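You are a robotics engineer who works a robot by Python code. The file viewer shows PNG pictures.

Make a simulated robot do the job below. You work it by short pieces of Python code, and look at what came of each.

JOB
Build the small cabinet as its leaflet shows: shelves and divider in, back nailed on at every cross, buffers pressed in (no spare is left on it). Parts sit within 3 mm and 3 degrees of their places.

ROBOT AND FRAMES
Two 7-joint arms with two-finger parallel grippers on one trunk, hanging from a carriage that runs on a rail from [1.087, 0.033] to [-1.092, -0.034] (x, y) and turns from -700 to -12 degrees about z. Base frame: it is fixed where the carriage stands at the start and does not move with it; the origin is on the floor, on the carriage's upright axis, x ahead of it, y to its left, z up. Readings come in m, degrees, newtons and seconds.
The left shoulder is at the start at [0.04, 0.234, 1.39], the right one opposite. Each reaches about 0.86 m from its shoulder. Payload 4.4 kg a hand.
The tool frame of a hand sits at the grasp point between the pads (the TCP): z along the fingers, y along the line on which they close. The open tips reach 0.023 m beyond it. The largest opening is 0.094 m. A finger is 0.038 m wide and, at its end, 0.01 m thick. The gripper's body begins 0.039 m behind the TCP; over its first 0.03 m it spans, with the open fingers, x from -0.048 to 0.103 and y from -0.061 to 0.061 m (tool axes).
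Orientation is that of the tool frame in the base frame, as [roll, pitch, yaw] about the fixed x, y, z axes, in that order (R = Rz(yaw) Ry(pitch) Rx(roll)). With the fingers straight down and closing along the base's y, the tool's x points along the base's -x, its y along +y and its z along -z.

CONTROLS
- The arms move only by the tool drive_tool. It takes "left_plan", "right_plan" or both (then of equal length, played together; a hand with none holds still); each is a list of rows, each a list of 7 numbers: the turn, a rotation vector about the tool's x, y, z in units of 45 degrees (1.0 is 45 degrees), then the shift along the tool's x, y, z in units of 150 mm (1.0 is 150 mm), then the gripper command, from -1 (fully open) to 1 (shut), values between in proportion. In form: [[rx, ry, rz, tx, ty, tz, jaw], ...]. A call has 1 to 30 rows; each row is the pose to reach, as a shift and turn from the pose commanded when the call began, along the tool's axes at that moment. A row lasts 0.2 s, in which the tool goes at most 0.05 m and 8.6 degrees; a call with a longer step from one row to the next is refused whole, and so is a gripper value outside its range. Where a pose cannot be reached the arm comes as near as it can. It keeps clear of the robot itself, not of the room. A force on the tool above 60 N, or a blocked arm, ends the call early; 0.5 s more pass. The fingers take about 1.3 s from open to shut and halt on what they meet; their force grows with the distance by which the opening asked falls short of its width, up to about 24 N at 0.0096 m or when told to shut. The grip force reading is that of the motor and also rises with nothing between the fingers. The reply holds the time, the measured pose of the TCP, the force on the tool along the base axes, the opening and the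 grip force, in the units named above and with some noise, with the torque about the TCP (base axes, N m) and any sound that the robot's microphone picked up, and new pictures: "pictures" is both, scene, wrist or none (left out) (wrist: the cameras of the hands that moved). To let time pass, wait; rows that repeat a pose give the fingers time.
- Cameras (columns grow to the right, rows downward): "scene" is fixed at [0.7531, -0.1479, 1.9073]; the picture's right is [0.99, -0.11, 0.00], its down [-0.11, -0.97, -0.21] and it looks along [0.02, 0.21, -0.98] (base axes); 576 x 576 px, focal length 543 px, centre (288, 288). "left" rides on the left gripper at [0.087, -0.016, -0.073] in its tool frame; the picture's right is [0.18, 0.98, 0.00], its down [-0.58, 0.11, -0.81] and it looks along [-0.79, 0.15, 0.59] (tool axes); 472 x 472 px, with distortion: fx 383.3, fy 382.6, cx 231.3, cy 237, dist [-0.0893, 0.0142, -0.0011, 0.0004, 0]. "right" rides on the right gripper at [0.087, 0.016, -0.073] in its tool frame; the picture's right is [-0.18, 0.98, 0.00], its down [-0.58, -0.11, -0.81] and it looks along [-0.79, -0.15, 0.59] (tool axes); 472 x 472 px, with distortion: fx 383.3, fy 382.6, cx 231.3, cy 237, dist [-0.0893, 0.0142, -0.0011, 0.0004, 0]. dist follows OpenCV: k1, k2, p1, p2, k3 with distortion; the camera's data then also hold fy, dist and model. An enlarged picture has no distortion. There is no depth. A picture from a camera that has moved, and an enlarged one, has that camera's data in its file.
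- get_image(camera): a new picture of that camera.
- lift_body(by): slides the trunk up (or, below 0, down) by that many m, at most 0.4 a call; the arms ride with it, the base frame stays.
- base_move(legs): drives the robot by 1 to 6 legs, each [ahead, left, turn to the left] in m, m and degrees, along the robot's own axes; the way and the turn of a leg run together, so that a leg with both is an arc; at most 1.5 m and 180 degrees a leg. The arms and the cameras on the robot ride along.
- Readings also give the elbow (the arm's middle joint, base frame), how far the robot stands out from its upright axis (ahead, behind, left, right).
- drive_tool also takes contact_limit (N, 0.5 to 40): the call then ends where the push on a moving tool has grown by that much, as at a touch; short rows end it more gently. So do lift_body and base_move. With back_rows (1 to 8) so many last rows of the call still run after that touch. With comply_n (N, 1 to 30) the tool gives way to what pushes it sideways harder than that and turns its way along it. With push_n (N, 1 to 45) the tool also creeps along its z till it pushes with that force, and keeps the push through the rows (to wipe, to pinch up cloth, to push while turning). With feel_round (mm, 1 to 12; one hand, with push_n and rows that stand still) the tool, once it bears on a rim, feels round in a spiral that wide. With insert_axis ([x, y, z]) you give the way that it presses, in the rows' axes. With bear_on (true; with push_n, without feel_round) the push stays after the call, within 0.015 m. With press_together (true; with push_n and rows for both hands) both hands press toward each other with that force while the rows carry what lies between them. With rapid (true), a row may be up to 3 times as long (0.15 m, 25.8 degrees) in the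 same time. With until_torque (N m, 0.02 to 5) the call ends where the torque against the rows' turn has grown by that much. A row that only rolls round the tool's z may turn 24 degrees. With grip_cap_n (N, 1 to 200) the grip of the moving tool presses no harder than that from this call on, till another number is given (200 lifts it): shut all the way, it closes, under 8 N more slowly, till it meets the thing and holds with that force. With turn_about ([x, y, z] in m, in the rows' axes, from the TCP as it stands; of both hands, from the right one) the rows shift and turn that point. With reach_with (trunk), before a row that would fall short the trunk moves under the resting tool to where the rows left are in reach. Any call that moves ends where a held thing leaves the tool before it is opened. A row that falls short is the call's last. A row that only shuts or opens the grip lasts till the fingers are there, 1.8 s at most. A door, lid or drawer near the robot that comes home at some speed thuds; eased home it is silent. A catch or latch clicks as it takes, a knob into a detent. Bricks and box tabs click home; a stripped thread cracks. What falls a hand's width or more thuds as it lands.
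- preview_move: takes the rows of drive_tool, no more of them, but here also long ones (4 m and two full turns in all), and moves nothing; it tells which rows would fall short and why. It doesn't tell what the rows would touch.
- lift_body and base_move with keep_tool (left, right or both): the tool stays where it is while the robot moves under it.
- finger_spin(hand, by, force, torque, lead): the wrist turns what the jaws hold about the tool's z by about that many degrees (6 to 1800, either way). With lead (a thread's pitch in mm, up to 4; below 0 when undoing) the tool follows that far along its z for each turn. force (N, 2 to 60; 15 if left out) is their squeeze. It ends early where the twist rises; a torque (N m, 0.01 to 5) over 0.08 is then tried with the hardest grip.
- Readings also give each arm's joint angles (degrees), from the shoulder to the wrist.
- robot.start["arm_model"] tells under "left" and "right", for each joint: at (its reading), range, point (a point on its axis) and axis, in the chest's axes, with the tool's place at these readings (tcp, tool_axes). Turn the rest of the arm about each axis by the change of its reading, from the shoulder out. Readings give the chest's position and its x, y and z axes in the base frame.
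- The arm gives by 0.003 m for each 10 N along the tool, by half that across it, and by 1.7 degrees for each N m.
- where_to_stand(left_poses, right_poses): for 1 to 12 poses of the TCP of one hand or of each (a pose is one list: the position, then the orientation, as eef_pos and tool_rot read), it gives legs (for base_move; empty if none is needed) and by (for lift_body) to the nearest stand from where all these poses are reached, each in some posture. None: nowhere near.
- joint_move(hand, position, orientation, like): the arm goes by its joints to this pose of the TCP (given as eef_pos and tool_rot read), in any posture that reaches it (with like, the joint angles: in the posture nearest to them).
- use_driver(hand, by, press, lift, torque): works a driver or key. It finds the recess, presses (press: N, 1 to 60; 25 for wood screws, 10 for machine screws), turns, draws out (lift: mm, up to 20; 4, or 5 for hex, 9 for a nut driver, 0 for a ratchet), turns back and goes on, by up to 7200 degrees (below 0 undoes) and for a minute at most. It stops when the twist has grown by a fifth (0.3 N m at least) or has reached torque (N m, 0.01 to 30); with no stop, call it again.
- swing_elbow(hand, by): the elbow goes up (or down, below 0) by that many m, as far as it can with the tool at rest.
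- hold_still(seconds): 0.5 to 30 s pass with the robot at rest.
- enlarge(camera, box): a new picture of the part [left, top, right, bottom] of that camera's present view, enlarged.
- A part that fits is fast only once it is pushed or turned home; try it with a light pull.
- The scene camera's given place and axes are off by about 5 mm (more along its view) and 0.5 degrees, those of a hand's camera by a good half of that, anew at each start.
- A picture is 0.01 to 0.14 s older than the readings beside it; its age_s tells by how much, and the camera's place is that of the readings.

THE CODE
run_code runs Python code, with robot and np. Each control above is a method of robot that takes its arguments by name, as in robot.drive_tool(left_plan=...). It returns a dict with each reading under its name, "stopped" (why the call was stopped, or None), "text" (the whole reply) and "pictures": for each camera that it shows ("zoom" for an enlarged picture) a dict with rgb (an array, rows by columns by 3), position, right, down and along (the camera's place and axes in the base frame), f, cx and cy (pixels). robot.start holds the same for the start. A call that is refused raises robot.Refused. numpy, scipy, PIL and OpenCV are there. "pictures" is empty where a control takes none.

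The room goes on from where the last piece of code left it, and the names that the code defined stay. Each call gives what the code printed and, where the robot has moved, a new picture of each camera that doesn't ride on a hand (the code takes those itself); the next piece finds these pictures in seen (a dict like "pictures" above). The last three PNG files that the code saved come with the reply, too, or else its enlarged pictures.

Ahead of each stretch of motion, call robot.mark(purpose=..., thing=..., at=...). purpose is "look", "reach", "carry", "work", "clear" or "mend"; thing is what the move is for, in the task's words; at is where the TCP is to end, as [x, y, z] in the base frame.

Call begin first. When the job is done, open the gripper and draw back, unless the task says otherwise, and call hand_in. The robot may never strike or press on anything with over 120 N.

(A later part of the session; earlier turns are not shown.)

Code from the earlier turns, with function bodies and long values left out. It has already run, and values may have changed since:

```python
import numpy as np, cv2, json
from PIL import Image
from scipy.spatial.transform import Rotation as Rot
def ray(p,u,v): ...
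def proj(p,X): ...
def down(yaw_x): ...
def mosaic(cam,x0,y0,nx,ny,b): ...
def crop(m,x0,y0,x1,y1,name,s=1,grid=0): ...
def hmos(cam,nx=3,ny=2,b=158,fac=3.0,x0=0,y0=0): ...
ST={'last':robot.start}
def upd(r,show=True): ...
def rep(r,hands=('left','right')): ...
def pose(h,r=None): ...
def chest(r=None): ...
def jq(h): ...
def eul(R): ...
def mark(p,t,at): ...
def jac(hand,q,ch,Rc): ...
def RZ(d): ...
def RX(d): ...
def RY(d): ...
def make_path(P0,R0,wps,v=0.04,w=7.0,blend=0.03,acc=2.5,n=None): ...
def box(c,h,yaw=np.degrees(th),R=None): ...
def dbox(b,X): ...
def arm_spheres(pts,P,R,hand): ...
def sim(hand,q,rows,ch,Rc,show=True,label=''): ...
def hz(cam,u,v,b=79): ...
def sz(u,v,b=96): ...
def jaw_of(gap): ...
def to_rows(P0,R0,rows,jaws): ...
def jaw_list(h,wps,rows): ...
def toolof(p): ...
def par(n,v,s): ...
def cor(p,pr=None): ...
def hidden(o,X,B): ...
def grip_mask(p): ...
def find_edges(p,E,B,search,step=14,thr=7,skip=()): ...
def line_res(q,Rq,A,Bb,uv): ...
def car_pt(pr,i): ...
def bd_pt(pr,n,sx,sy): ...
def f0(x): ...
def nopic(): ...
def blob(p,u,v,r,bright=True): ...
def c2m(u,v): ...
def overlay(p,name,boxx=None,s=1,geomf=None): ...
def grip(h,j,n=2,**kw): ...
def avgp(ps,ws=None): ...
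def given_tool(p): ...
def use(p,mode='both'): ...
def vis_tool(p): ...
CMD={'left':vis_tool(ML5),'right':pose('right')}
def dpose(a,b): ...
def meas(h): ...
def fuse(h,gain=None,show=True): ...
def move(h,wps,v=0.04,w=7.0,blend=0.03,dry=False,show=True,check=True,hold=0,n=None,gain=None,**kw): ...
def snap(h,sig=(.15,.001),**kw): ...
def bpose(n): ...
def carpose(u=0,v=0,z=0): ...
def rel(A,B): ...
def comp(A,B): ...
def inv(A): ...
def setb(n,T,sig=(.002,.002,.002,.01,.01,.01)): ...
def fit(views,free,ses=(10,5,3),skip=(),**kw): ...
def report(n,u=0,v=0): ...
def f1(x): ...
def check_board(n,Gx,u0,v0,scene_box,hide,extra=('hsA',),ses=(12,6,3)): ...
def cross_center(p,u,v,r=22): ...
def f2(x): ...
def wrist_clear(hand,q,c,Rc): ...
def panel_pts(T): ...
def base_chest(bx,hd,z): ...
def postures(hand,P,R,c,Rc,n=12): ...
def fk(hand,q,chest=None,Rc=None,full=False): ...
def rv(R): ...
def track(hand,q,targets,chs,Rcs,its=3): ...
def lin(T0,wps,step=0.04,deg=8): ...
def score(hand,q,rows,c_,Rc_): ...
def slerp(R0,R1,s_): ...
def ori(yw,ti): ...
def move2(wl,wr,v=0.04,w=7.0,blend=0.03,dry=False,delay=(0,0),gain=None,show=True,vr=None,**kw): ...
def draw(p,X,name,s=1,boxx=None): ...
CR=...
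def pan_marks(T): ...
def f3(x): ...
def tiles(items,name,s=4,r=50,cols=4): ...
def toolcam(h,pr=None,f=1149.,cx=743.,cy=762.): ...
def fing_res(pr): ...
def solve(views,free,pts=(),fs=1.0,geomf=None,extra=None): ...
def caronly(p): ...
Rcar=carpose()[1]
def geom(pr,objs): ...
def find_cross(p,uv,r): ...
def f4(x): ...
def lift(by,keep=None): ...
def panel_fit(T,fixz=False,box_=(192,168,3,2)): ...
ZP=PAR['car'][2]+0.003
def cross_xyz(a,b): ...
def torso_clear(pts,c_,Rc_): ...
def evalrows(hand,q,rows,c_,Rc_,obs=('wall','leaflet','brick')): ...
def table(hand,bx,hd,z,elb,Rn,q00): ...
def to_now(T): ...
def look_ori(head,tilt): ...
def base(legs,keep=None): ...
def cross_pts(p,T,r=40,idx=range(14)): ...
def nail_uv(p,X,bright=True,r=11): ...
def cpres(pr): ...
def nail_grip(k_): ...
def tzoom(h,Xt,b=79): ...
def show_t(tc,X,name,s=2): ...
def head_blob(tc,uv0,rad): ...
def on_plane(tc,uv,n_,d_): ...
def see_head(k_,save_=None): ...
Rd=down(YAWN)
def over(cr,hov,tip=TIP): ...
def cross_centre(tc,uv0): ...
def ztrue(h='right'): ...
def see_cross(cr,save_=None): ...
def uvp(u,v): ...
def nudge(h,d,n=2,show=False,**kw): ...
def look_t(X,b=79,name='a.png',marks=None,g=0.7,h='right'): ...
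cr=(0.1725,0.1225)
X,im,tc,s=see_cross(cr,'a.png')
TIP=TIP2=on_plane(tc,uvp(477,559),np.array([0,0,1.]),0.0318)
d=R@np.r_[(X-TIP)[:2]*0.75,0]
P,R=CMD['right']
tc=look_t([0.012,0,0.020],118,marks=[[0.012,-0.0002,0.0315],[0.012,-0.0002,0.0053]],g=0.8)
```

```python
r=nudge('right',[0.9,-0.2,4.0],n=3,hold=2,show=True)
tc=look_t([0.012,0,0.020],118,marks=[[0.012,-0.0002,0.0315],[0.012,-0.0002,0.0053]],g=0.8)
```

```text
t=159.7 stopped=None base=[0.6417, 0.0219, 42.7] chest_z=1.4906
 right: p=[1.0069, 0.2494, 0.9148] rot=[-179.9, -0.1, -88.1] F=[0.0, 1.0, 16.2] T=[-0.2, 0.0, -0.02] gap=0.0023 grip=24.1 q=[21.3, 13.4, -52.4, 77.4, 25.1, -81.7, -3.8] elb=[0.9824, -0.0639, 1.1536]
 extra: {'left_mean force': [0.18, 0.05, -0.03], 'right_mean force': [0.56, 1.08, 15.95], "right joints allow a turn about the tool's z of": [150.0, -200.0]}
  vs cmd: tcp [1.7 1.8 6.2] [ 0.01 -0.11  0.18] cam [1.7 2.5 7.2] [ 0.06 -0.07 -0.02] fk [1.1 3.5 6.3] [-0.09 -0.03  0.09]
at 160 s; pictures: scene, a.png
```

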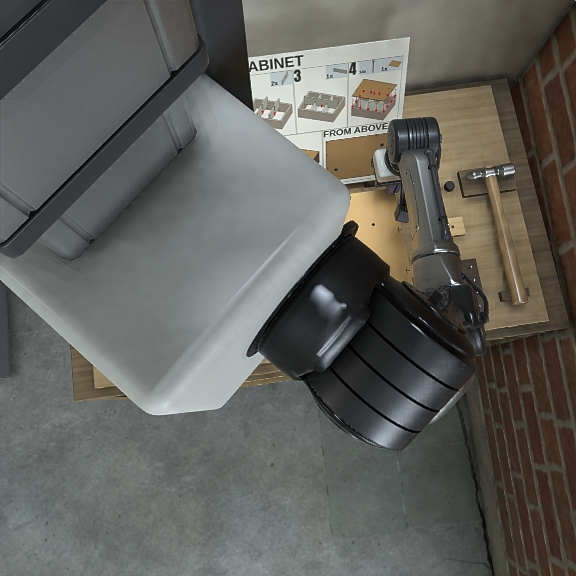

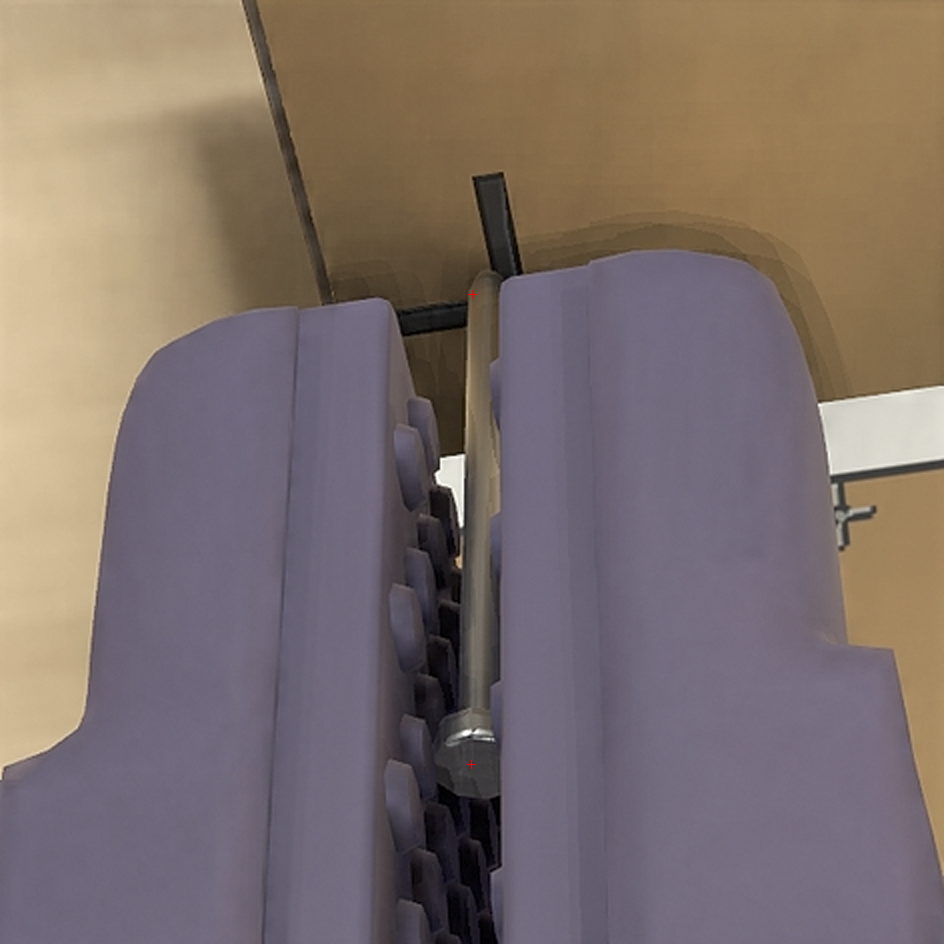

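```python
r=nudge('right',[1.2,1.0,4.0],n=3,hold=2,show=True)
tc=look_t([0.012,0,0.020],118,marks=[[0.012,-0.0002,0.0315],[0.012,-0.0002,0.0053]],g=0.8)
```

```text
t=160.8 stopped=None base=[0.6417, 0.0219, 42.7] chest_z=1.4905
 right: p=[1.0053, 0.2486, 0.9104] rot=[-179.9, -0.1, -88.1] F=[0.4, -0.3, 14.0] T=[-0.17, 0.01, 0.02] gap=0.0023 grip=24.2 q=[21.0, 13.3, -52.5, 76.9, 24.9, -81.0, -3.9] elb=[0.9798, -0.0688, 1.1511]
 extra: {'left_mean force': [-0.25, 0.12, -0.02], 'right_mean force': [-0.04, 0.57, 14.97], "right joints allow a turn about the tool's z of": [150.0, -200.0]}
  vs cmd: tcp [1.1 2.2 5.8] [ 0.01 -0.11  0.18] cam [1.4 1.8 7. ] [ 0.11 -0.04 -0.02] fk [0.3 3.2 5.6] [-0.04  0.01  0.14]
at 161 s; pictures: scene, a.png
```

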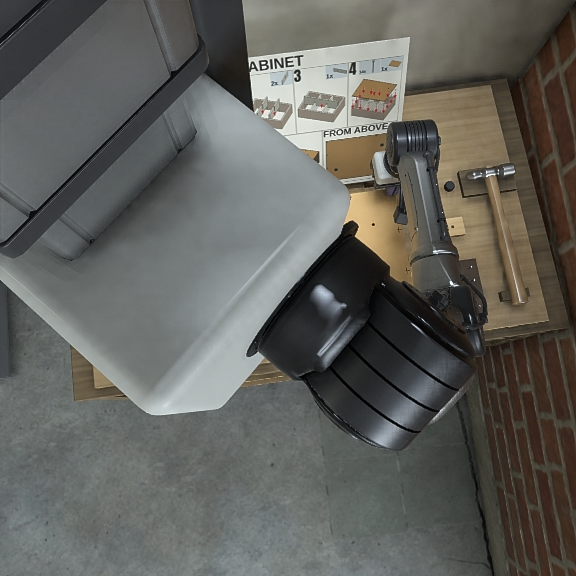

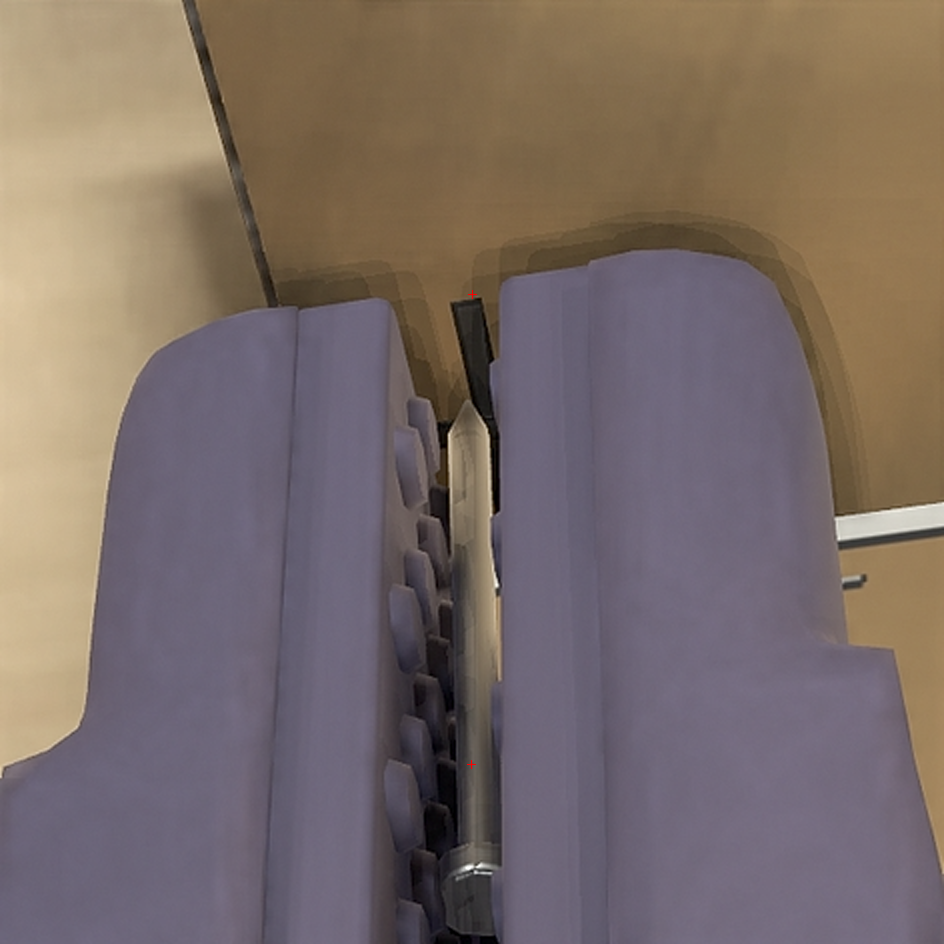

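```python
print('tip',on_plane(tc,uvp(470,400),np.array([0,0,1.]),0.0256)*1000,'head',on_plane(tc,uvp(480,903),np.array([0,0,1.]),-0.0006)*1000)
tc=look_t([0.012,0,0.0256],50,marks=[[0.012,0.005,0.0256]],g=0.8)
print(ST['last']['text'])
```

```text
tip [11.5054 -0.3772 25.6   ] head [11.2713 -0.0197 -0.6   ]
time_s: 160.8
left_eef_pos: [0.5564, 0.2147, 0.9598]
left_tool_rot: [-179.8, 9.9, 178.0]
left_contact_force: [0.7, -0.4, 0.2]
left_mean force: [-0.25, 0.12, -0.02]
left_wrist_torque: [0.02, -0.01, 0.0]
left_finger_gap: 0.0309
left_grasp_force: 0.0
left_joint angles: [-33.0, 45.1, -46.8, 126.8, -2.3, -63.7, 17.1]
left_elbow: [0.2396, 0.3093, 1.2441]
right_eef_pos: [1.0053, 0.2486, 0.9104]
right_tool_rot: [-179.9, -0.1, -88.1]
right_contact_force: [0.4, -0.3, 14.0]
right_mean force: [-0.04, 0.57, 14.97]
right_wrist_torque: [-0.17, 0.01, 0.02]
right_finger_gap: 0.0023
right_grasp_force: 24.2
right_joint angles: [21.0, 13.3, -52.5, 76.9, 24.9, -81.0, -3.9]
right_elbow: [0.9798, -0.0688, 1.1511]
right joints allow a turn about the tool's z of: [150.0, -200.0]
trunk travel left (down, up): [-0.627, 0.143]
robot x, y, heading: [0.6417, 0.0219, 42.7]
stands out: [0.479, 0.167, 0.564, 0.38]
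chest position: [0.6388, 0.0216, 1.4905]
chest axes: [[0.7335, 0.6797, 0.0007], [-0.6797, 0.7335, -0.0001], [-0.0006, -0.0004, 1.0]]
at 161 s; pictures: a.png
```

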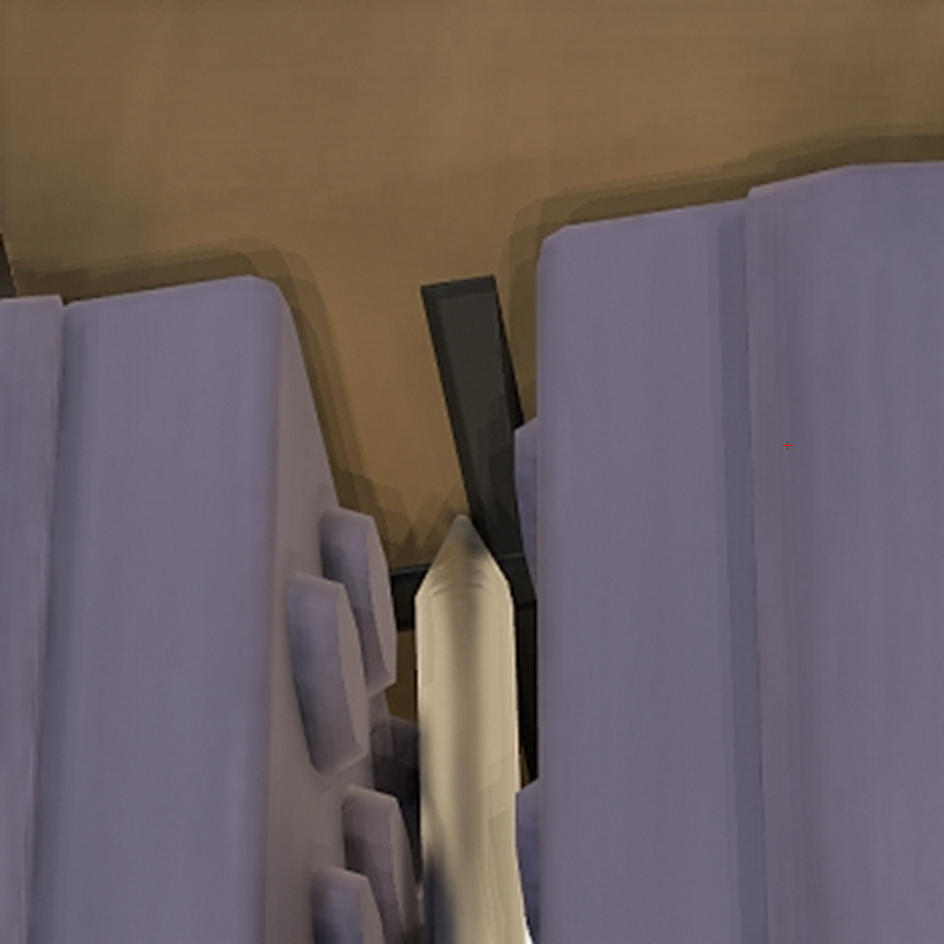

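```python
print(CMD['left'][0],eul(CMD['left'][1]))
def vis_all(P,R,h='left'):
    tcm=toolcam(h,f=383.,cx=231.3,cy=237.); X=np.array([cross_xyz(*c) for c in CR]); return proj(tcm,(X-P)@R).round(0)
for Pl,pit,yaw in [((0.53,0.07,0.96),30,180),((0.53,0.09,0.96),32,178),((0.52,0.10,0.97),32,175)]:
    Rl=down(yaw)@RY(-pit); print(Pl,Rl[:,2].round(2),eul(Rl)); print(vis_all(np.array(Pl),Rl).T)
    move('left',[(np.array(Pl),Rl)],dry=True)
```

```text
[0.5553 0.2161 0.9602] [-179.84905793777588, 9.823816378254055, 178.02959896954036]
(0.53, 0.07, 0.96) [ 0.5   0.   -0.87] [180.0, 30.000000000000018, 180.0]
[[ 77. 423. 102. 369. 119. 332. 130. 307. 137. 290. 199. 318. 189. 242.]
 [116. 165. 156. 191. 181. 208. 198. 219. 209. 227. 133. 150. 215. 221.]]
sim 7 rows q [-54.  32. -47. 117. -44. -35.  34.] elb [0.2   0.182 1.28 ] err 0.0 0.0 margin 12.0 j 1 {}
(0.53, 0.09, 0.96) [ 0.53 -0.02 -0.85] [180.0, 31.999999999999993, 177.99999999999997]
[[ 54. 410.  89. 361. 112. 327. 127. 305. 136. 291. 178. 300. 188. 241.]
 [106. 153. 145. 179. 171. 197. 187. 208. 198. 216. 122. 138. 204. 210.]]
sim 6 rows q [-53.  35. -45. 118. -41. -32.  33.] elb [0.197 0.2   1.282] err 0.0 0.0 margin 13.0 j 1 {}
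(0.52, 0.1, 0.97) [ 0.53 -0.05 -0.85] [180.0, 31.999999999999993, 175.0]
[[ 61. 405.  98. 362. 122. 332. 138. 313. 148. 300. 176. 294. 199. 251.]
 [101. 140. 140. 170. 166. 189. 183. 202. 195. 211. 114. 128. 200. 206.]]
sim 6 rows q [-54.  39. -45. 120. -39. -31.  31.] elb [0.19  0.222 1.292] err 0.0 0.0 margin 12.0 j 1 {}
at 161 s; pictures: none, as the robot has not moved
```

```python
TIPB=np.array([-0.0155,0.0003,0.0315]); P,R=CMD['right']
PL=np.array([0.53,0.09,0.96]); RL=down(178)@RY(-32)
mark('mend','nail',over(cr,0,TIPB))
r=move2([(PL,RL,-1.0)],[(P+[0.001,0.002,0.014],Rd),(over(cr,0.010,TIPB)+[0,0.01,0],Rd),(over(cr,0.005,TIPB),Rd)],vr=0.008,blend=0.004,pictures='none')
def lzoom(Xw,b=79,h='left'):
    g=robot.get_image(camera=h)['pictures'][h]; g=dict(g); g['cam']=h; u,v=proj(dict(cor(g),f=383.,cx=231.3,cy=237.),Xw)[0]
    x,y=(u-231.3)/383,(v-237)/383; r2=x*x+y*y; k=1-0.0893*r2+0.0142*r2*r2
    return cor(hz(h,231.3+383*x*k,237+383*y*k,b))
pl=lzoom(cross_xyz(*cr)+[0,0,0.01],60); draw(pl,[cross_xyz(*cr),CMD['right'][0]+Rd@TIPB],'a.png',2)
Image.fromarray(robot.get_image(camera='left')['pictures']['left']['rgb']).resize((944,944),Image.BICUBIC).save('b.png')
```

```text
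sim left 8 rows q [-53.  35. -45. 118. -41. -32.  33.] elb [0.197 0.2   1.282] err 0.0 0.0 margin 13.0 j 1 {}
sim right 8 rows q [ 19.  17. -52.  84.  25. -83.  -3.] elb [ 0.986 -0.097  1.151] err 0.0 0.0 margin 31.0 j 6 {}
arm to arm 0.329
t=162.7 stopped=None base=[0.6417, 0.0218, 42.7] chest_z=1.4905
 left: p=[0.5306, 0.0883, 0.96] rot=[-179.9, 31.8, 178.0] F=[0.6, 0.0, 0.2] T=[0.02, -0.04, -0.01] gap=0.0938 grip=0.1 q=[-53.4, 34.8, -44.9, 117.6, -40.2, -31.4, 31.4] elb=[0.1993, 0.1955, 1.2809]
 right: p=[1.0063, 0.2213, 0.9196] rot=[180.0, 0.0, -87.7] F=[-0.3, -0.1, 0.6] T=[0.02, -0.01, -0.02] gap=0.0023 grip=24.4 q=[18.7, 17.2, -52.0, 83.4, 25.4, -82.8, -3.5] elb=[0.9862, -0.0999, 1.1505]
 extra: {"left joints allow a turn about the tool's z of": [270.0, -190.0], "right joints allow a turn about the tool's z of": [150.0, -220.0]}
  vs cmd: tcp [ 0.6 -1.7 -0. ] [-0.08  0.2  -0.05] cam [ 2.1 -1.4 -0.3] [-0.22  0.12  0.11] fk [ 0.6 -0.3 -0.6] [-0.1   0.17 -0.17]
  vs cmd: tcp [-0.1 -1.5 -2. ] [-0.    0.    0.47] cam [-1.6 -1.4 -1.8] [0.04 0.   0.37] fk [-1.1  0.4 -2.1] [-0.1   0.04  0.51]
at 163 s; pictures: scene, a.png, b.png
```

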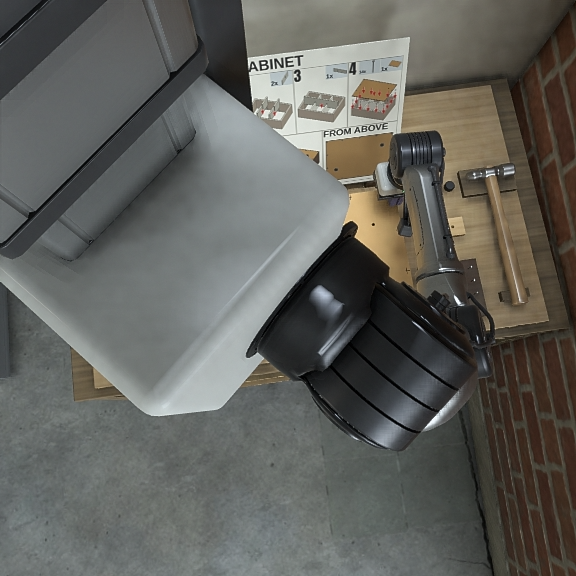

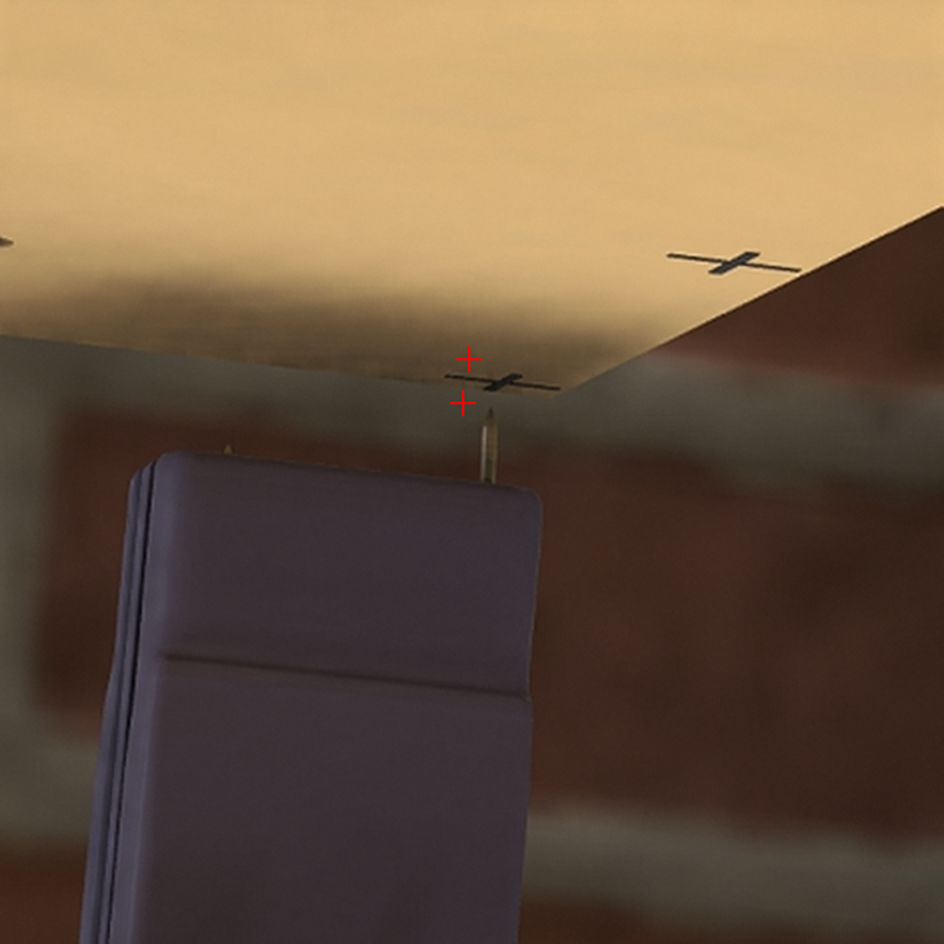

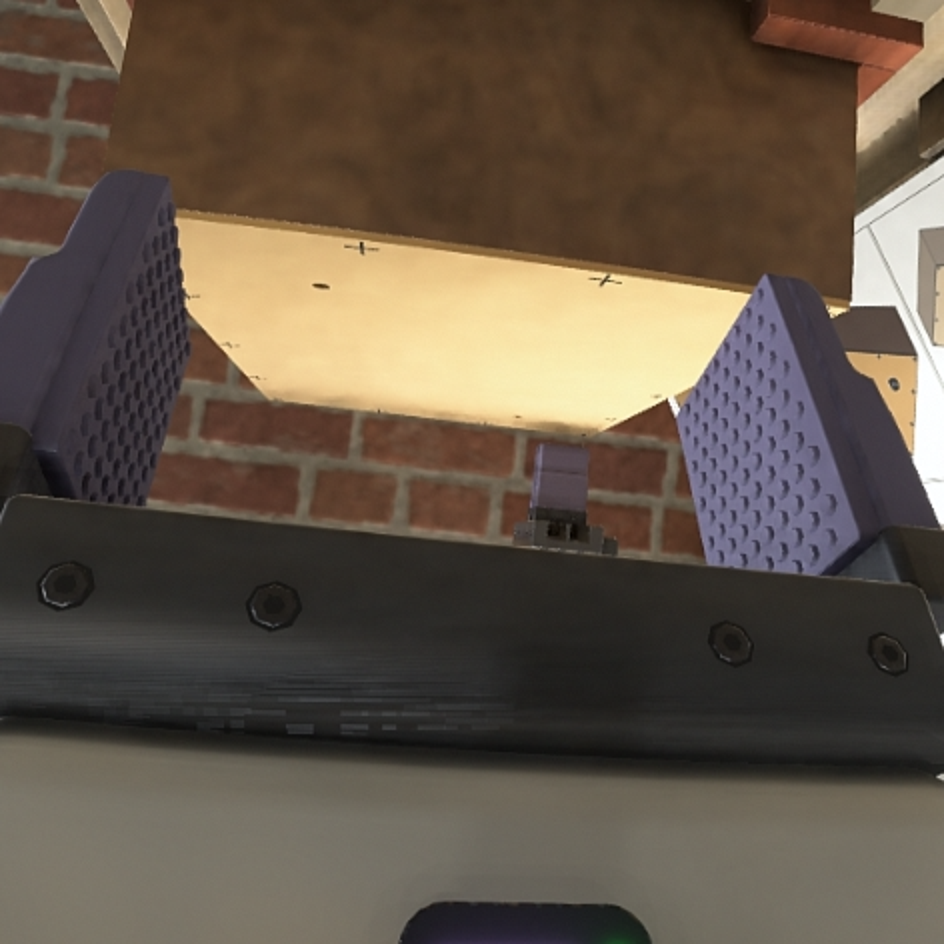

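```python
def lcal(p,cr,uv):
    """turn the camera a hair so that the cross is where it is seen"""
    o,d=ray(p,*uv); e=cross_xyz(*cr)-o; e/=np.linalg.norm(e); d=d/np.linalg.norm(d); Rm=Rot.from_rotvec(np.cross(d,e)).as_matrix(); q=dict(p)
    for k_ in('right','down','along'): q[k_]=Rm@p[k_]
    return q
def uv2(u,v): return (u/2-.25,v/2-.25)
q=lcal(pl,cr,uv2(503,382)); c=cross_xyz(*cr); n_=Rcar[:,0]
for uv in [(491,409),(488,482),(228,445)]:
    Xw=on_plane(q,uv2(*uv),n_,c@n_); print((Rcar.T@(Xw-c)*1000).round(1))
print(proj(q,[c,c+[0,0,0.02]])*2)
z=ztrue(); P,R=CMD['right']; print(z-ZP)
tc=look_t([0.012,0,0.034],236,g=0.8)
```

```text
[-0.  -1.   2.9]
[ 0.  -0.6 10.4]
[ -0.  -27.7   9.8]
[[502.5    381.5   ]
 [484.5205 574.7457]]
0.034940989321192606
at 163 s; pictures: a.png
```

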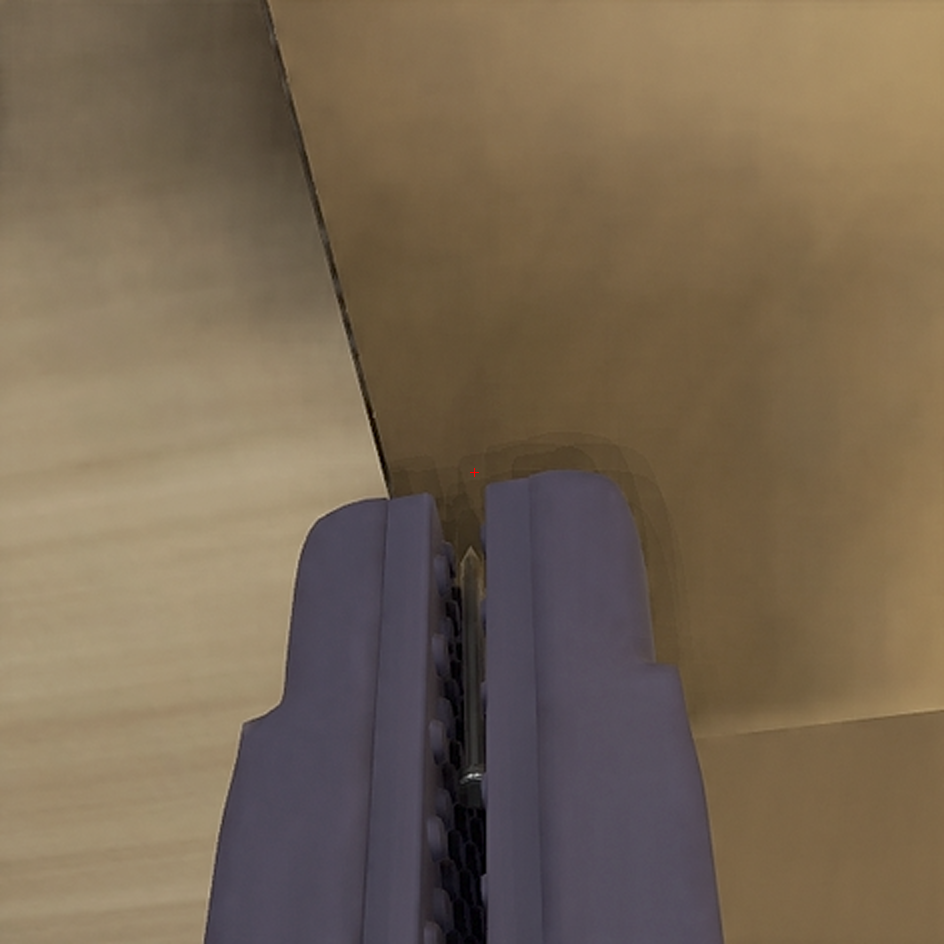

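```python
E=[on_plane(tc,uv2(*uv),R[2],ZP-P[2]) for uv in ((388,490),(268,0))]; print(np.array(E)*1000)
ey=np.interp(-0.0152,[E[0][0]-1,E[0][0]],[E[0][1]-(E[1][1]-E[0][1])/(E[1][0]-E[0][0]),E[0][1]]); print('cross y in tool',(ey+0.0075)*1000)
dy=np.clip((ey+0.0075-0.0002)*0.7,-0.0015,0.0015)
mark('carry','nail',P-[0,0,0.003])
r=move('right',[(P+R@[-0.0007,dy,0.0015],R),(P+R@[-0.0007,dy,0.006],R)],n=4,blend=0.001,check=False,contact_limit=3,pictures='none')
pl=lzoom(c+[0,0,0.005],40); draw(pl,[c+[0,0,0.05]],'a.png',2)
```

```text
[[10.0513 -7.8464 36.1233]
 [48.1032 -7.0027 36.1205]]
cross y in tool -0.9062096439133166
t=164.1 stopped=stopped in row 4 (right hand): the force on the tool changed by as much as was asked; the commanded pose now lies on the row's line, as far along as the tool got base=[0.6417, 0.0219, 42.7] chest_z=1.4905
 right: p=[1.0065, 0.222, 0.9171] rot=[180.0, 0.0, -87.7] F=[0.2, 0.3, 0.4] T=[0.01, 0.0, -0.01] gap=0.0023 grip=24.4 q=[18.9, 16.9, -52.0, 82.6, 25.4, -82.4, -3.7] elb=[0.9832, -0.0942, 1.1515]
 extra: {"right joints allow a turn about the tool's z of": [150.0, -210.0], 'stopped in row 4 (right hand)': "the force on the tool changed by as much as was asked; the commanded pose now lies on the row's line, as far along as the tool got"}
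  vs cmd: tcp [-0.5 -1.2  1.9] [-0.   -0.    0.39] cam [-1.8  0.8  2.5] [-0.07 -0.08  0.26] fk [-0.7  1.9  2.2] [-0.09  0.04  0.38]
at 164 s; pictures: scene, a.png
```

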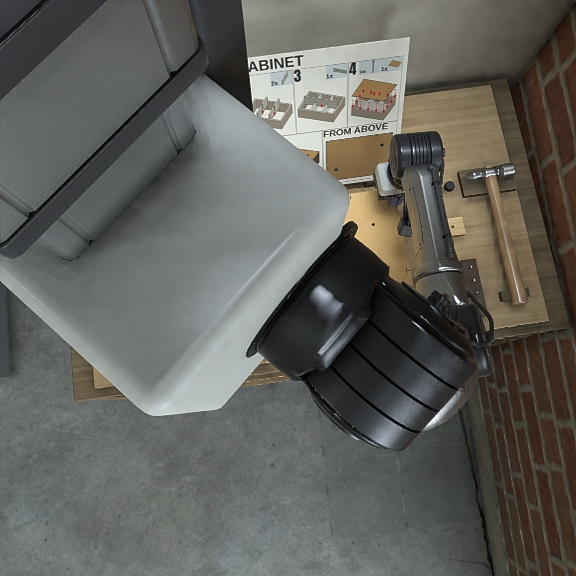

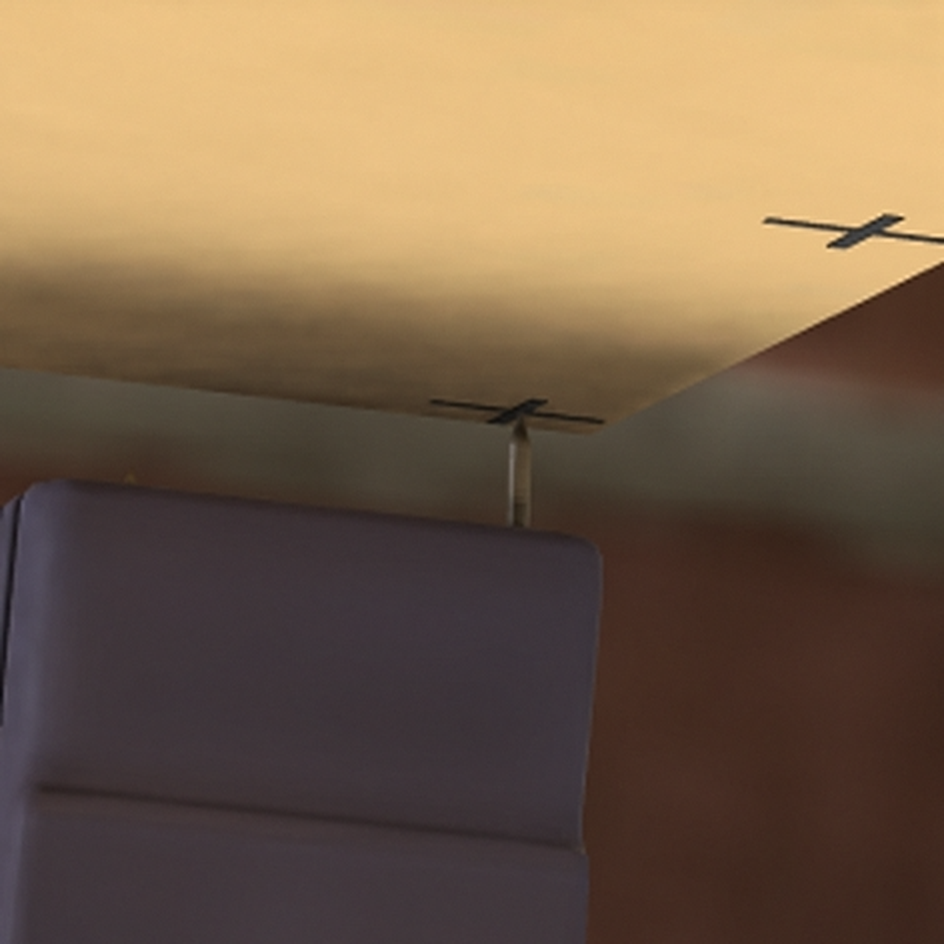

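```python
mark('work','nail',CMD['right'][0]-[0,0,0.0015])
def lean_view(cr,name='a.png',b=40):
    c=cross_xyz(*cr); p=lzoom(c+[0,0,0.005],b); im=cv2.resize(np.clip((p['rgb']/255.)**0.7*255,0,255).astype(np.uint8),None,fx=2,fy=2,interpolation=cv2.INTER_CUBIC)
    for dv in (-0.004,0.004):
        a=proj(p,[c+Rcar[:,1]*dv,c+Rcar[:,1]*dv+[0,0,0.026]])*2+.5; cv2.line(im,tuple(a[0].astype(int)),tuple(a[1].astype(int)),(255,0,0),1,cv2.LINE_AA)
    Image.fromarray(im[::-1,::-1]).save(name); return p
P,R=CMD['right']
r=move('right',[(P+R@[0.0006,0.0002,0.0022],R),(P+R@[0.0031,0.0006,0.004],R)],n=3,hold=2,blend=0.0005,check=False,pictures='none',gain=0)
pl=lean_view(cr)
```

```text
t=165.1 stopped=None base=[0.6417, 0.0219, 42.7] chest_z=1.4906
 right: p=[1.007, 0.2216, 0.9168] rot=[179.9, 0.4, -87.6] F=[-1.1, 1.6, 7.0] T=[0.14, 0.03, 0.04] gap=0.0023 grip=24.4 q=[18.7, 17.2, -51.9, 82.8, 25.5, -81.8, -3.9] elb=[0.984, -0.0978, 1.1512]
 extra: {'left_mean force': [0.07, 0.7, -0.29], 'right_mean force': [-1.77, 2.12, 6.05], "right joints allow a turn about the tool's z of": [150.0, -210.0]}
  vs cmd: tcp [1.6 1.7 3.4] [0.43 0.16 0.17] cam [0.7 3.9 4. ] [ 0.55  0.18 -0.01] fk [1.7 4.7 3.6] [0.46 0.13 0.15]
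at 165 s; pictures: scene, a.png
```

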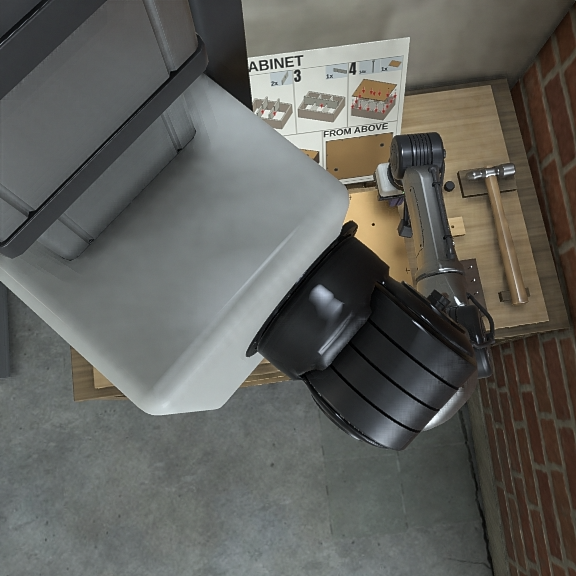

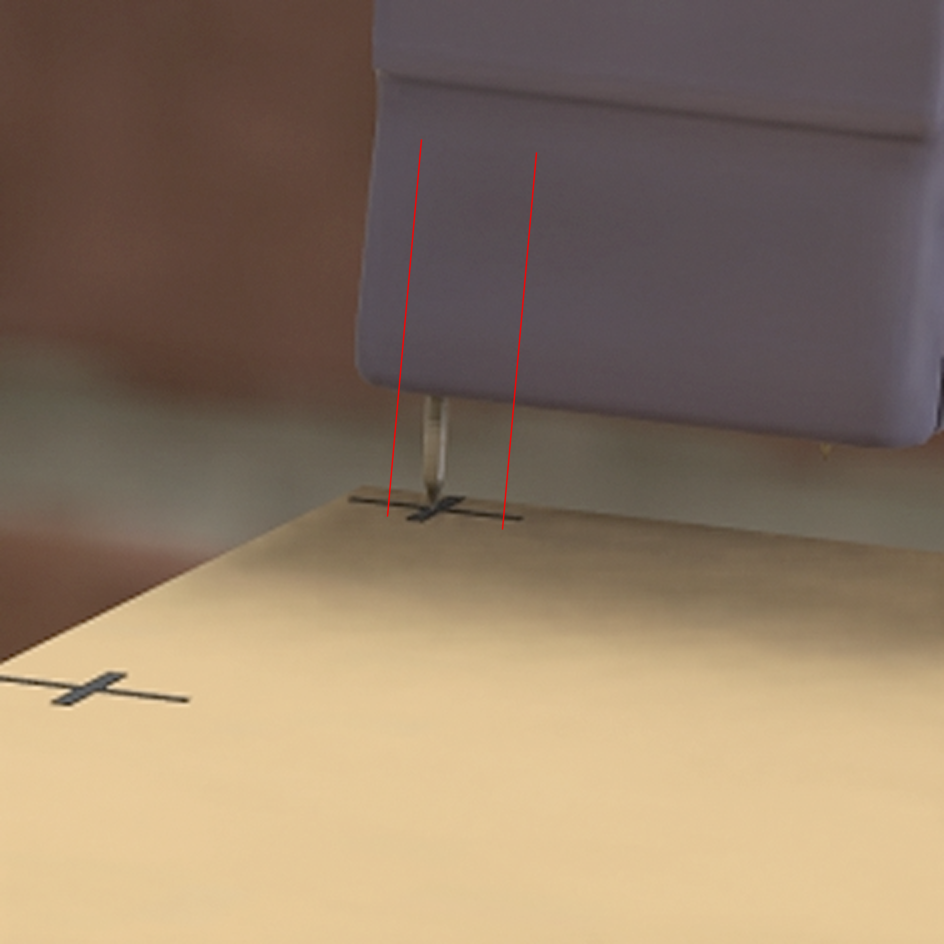

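```python
r=nudge('right',[2.0,0.8,1.3],n=2,hold=3,show=True)
pl=lean_view(cr)
```

```text
t=166.4 stopped=None base=[0.6417, 0.0219, 42.7] chest_z=1.4906
 right: p=[1.007, 0.2207, 0.9156] rot=[179.9, 0.5, -87.6] F=[-1.9, 1.2, 8.3] T=[0.19, 0.04, 0.0] gap=0.0023 grip=24.3 q=[18.4, 17.5, -51.9, 83.2, 25.5, -81.7, -3.9] elb=[0.9865, -0.0999, 1.1484]
 extra: {'left_mean force': [0.13, 0.16, 0.05], 'right_mean force': [-1.47, 1.34, 8.23], "right joints allow a turn about the tool's z of": [150.0, -210.0]}
  vs cmd: tcp [2.3 2.9 3.5] [0.53 0.16 0.17] cam [1.6 2.4 5.1] [0.64 0.08 0.11] fk [1.9 4.  4.4] [0.51 0.16 0.22]
at 166 s; pictures: scene, a.png
```

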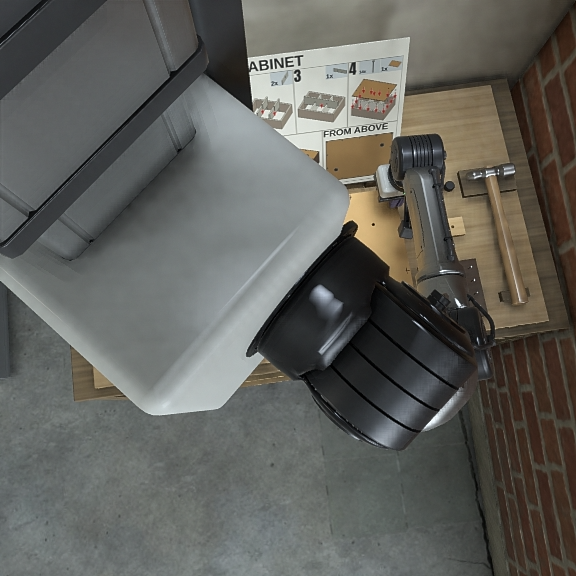

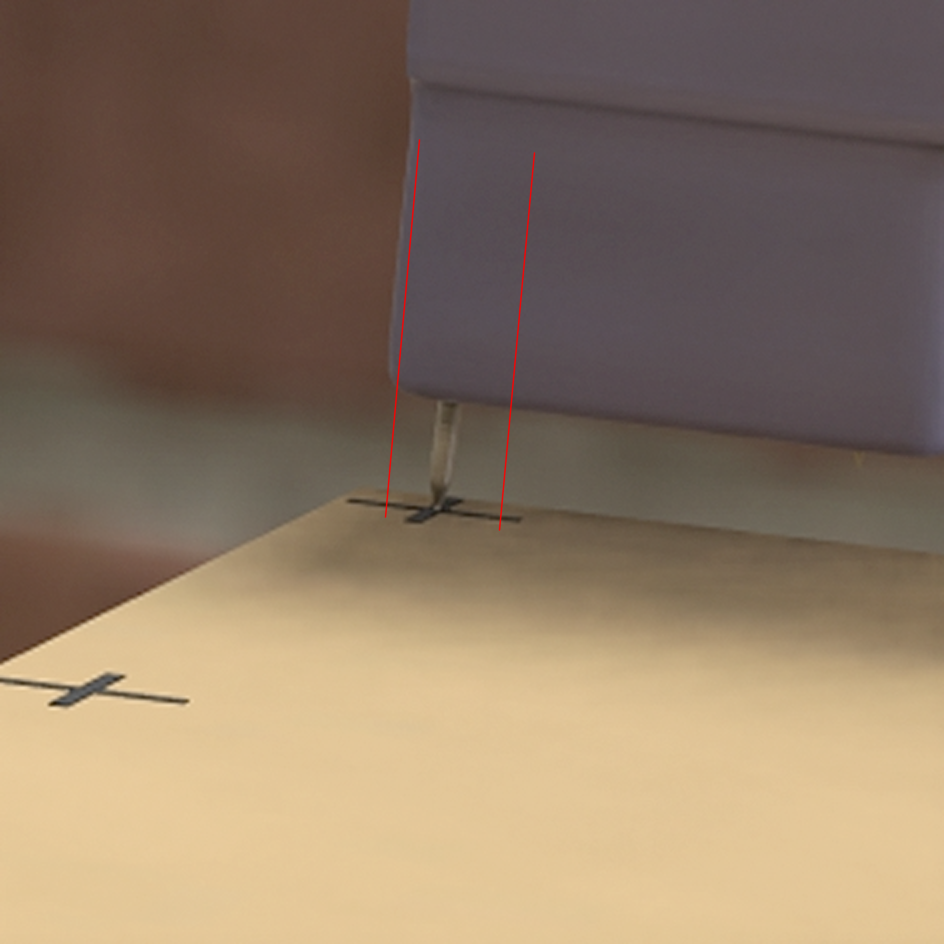

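```python
r=nudge('right',[0.8,0.6,4.2],n=3,hold=2,show=True)
pl=lean_view(cr)
```

```text
t=167.5 stopped=None base=[0.6417, 0.0219, 42.7] chest_z=1.4906
 right: p=[1.0072, 0.2204, 0.9148] rot=[180.0, 0.7, -87.6] F=[-0.7, -0.5, 15.1] T=[0.24, 0.07, 0.03] gap=0.0023 grip=24.0 q=[18.3, 17.4, -51.9, 83.0, 25.3, -81.4, -3.9] elb=[0.9871, -0.0999, 1.149]
 extra: {'left_mean force': [-0.14, 0.3, -0.08], 'right_mean force': [-1.37, -0.22, 15.82], "right joints allow a turn about the tool's z of": [150.0, -210.0]}
  vs cmd: tcp [3.1 3.4 6.9] [0.73 0.07 0.17] cam [1.7 3.  7.6] [0.7  0.01 0.05] fk [2.5 4.9 7.2] [0.62 0.06 0.19]
at 168 s; pictures: scene, a.png
```

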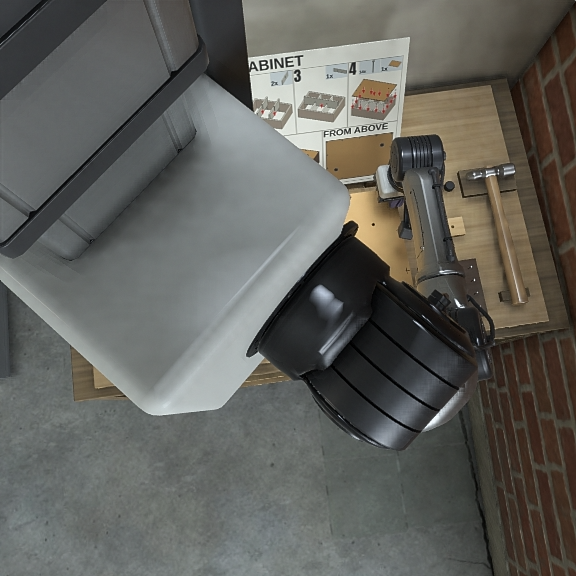

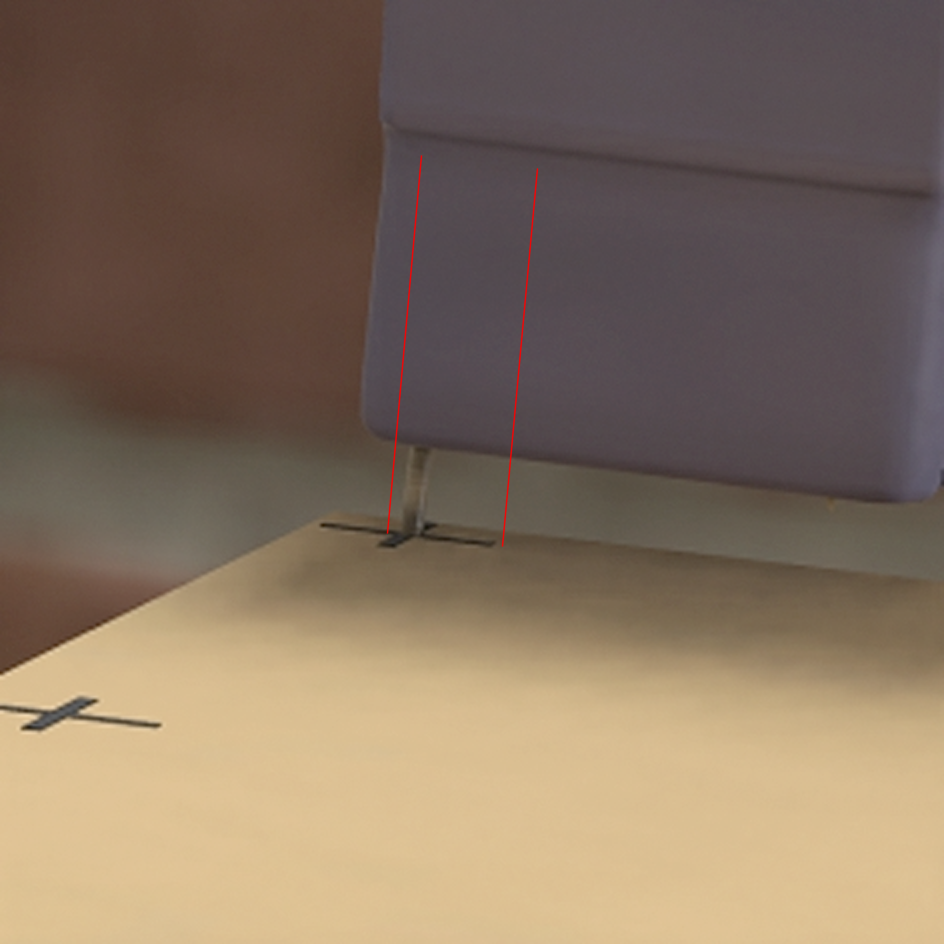

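```python
r=nudge('right',[-3.0,-2.0,-7.3],n=4,hold=2,show=True)
pl=lean_view(cr)
```

```text
t=168.9 stopped=None base=[0.6417, 0.0219, 42.7] chest_z=1.4905
 right: p=[1.0074, 0.2201, 0.9159] rot=[-180.0, -0.2, -87.6] F=[0.4, -0.3, -0.8] T=[0.02, 0.07, 0.03] gap=0.0023 grip=24.0 q=[18.6, 17.3, -51.9, 82.8, 25.4, -82.3, -3.8] elb=[0.9878, -0.097, 1.1534]
 extra: {'left_mean force': [-0.12, -0.23, 0.23], 'right_mean force': [-0.02, 0.56, -0.79], "right joints allow a turn about the tool's z of": [150.0, -210.0]}
  vs cmd: tcp [1.4 0.  0.7] [-0.17  0.03  0.17] cam [1.6 0.5 0.8] [ 0.02  0.01 -0.04] fk [1.5 0.9 0.7] [-0.21  0.05  0.03]
at 169 s; pictures: scene, a.png
```

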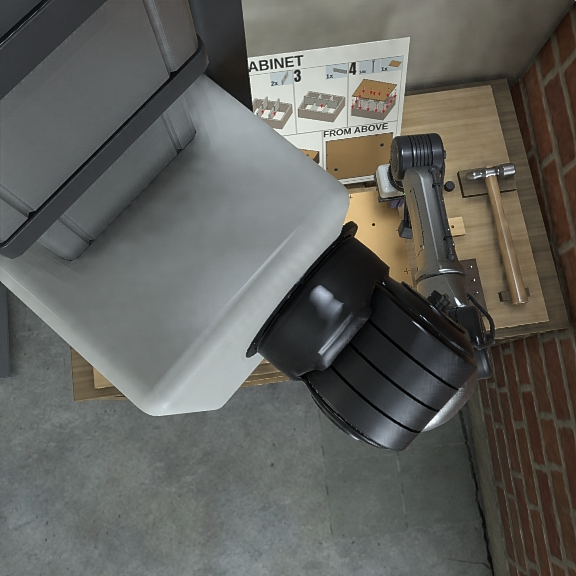

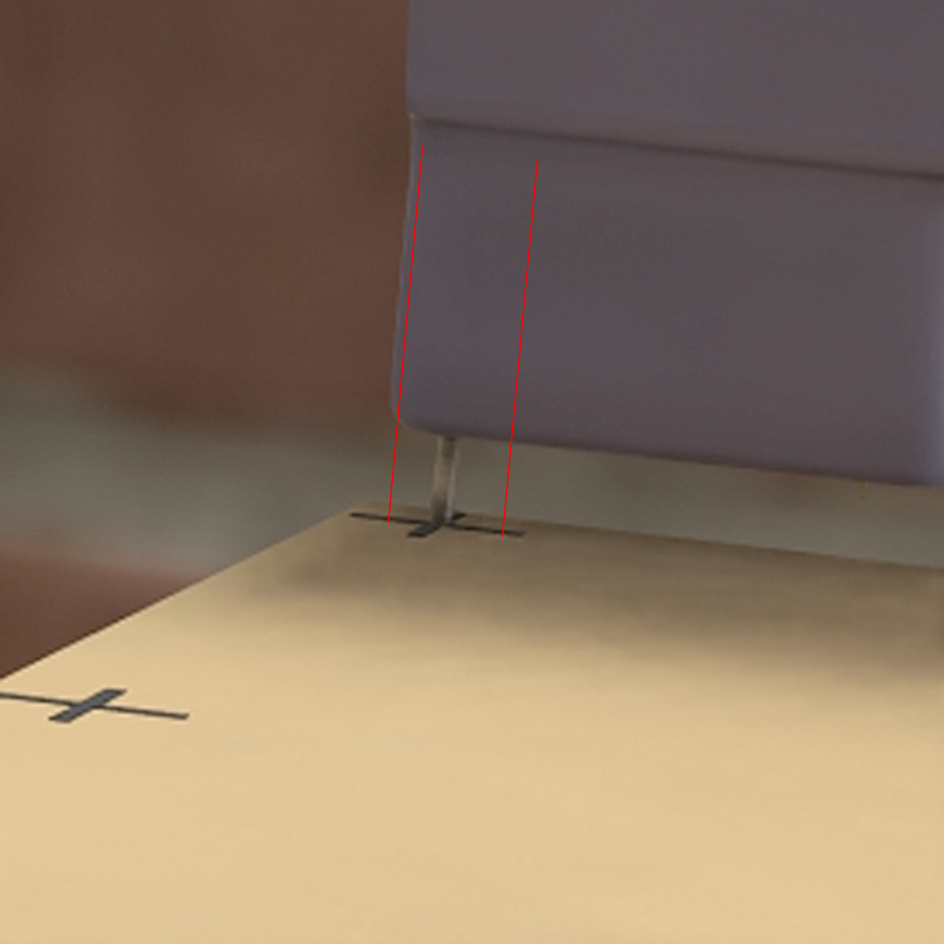

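```python
mark('clear','nail',CMD['right'][0]+[0,0,0.022])
r=robot.drive_tool(right_plan=[[0,0,0,0,0,0,1]]*2,grip_cap_n=3,pictures='none'); upd(r,False); rep(r,['right'])
pl=lean_view(cr)
tc=look_t([0.012,0,0.013],118,name='b.png',g=0.8)
```

```text
t=169.6 stopped=None base=[0.6417, 0.0219, 42.7] chest_z=1.4905
 right: p=[1.0074, 0.22, 0.9156] rot=[-180.0, -0.2, -87.6] F=[0.1, 0.7, -1.6] T=[-0.05, -0.01, -0.03] gap=0.0031 grip=3.9 q=[18.6, 17.3, -51.9, 82.8, 25.4, -82.2, -3.8] elb=[0.9878, -0.097, 1.1534]
 extra: {'left_mean force': [-0.33, 0.16, 0.28], 'right_mean force': [0.34, 0.17, -1.03], "right joints allow a turn about the tool's z of": [150.0, -210.0]}
at 170 s; pictures: scene, a.png, b.png
```

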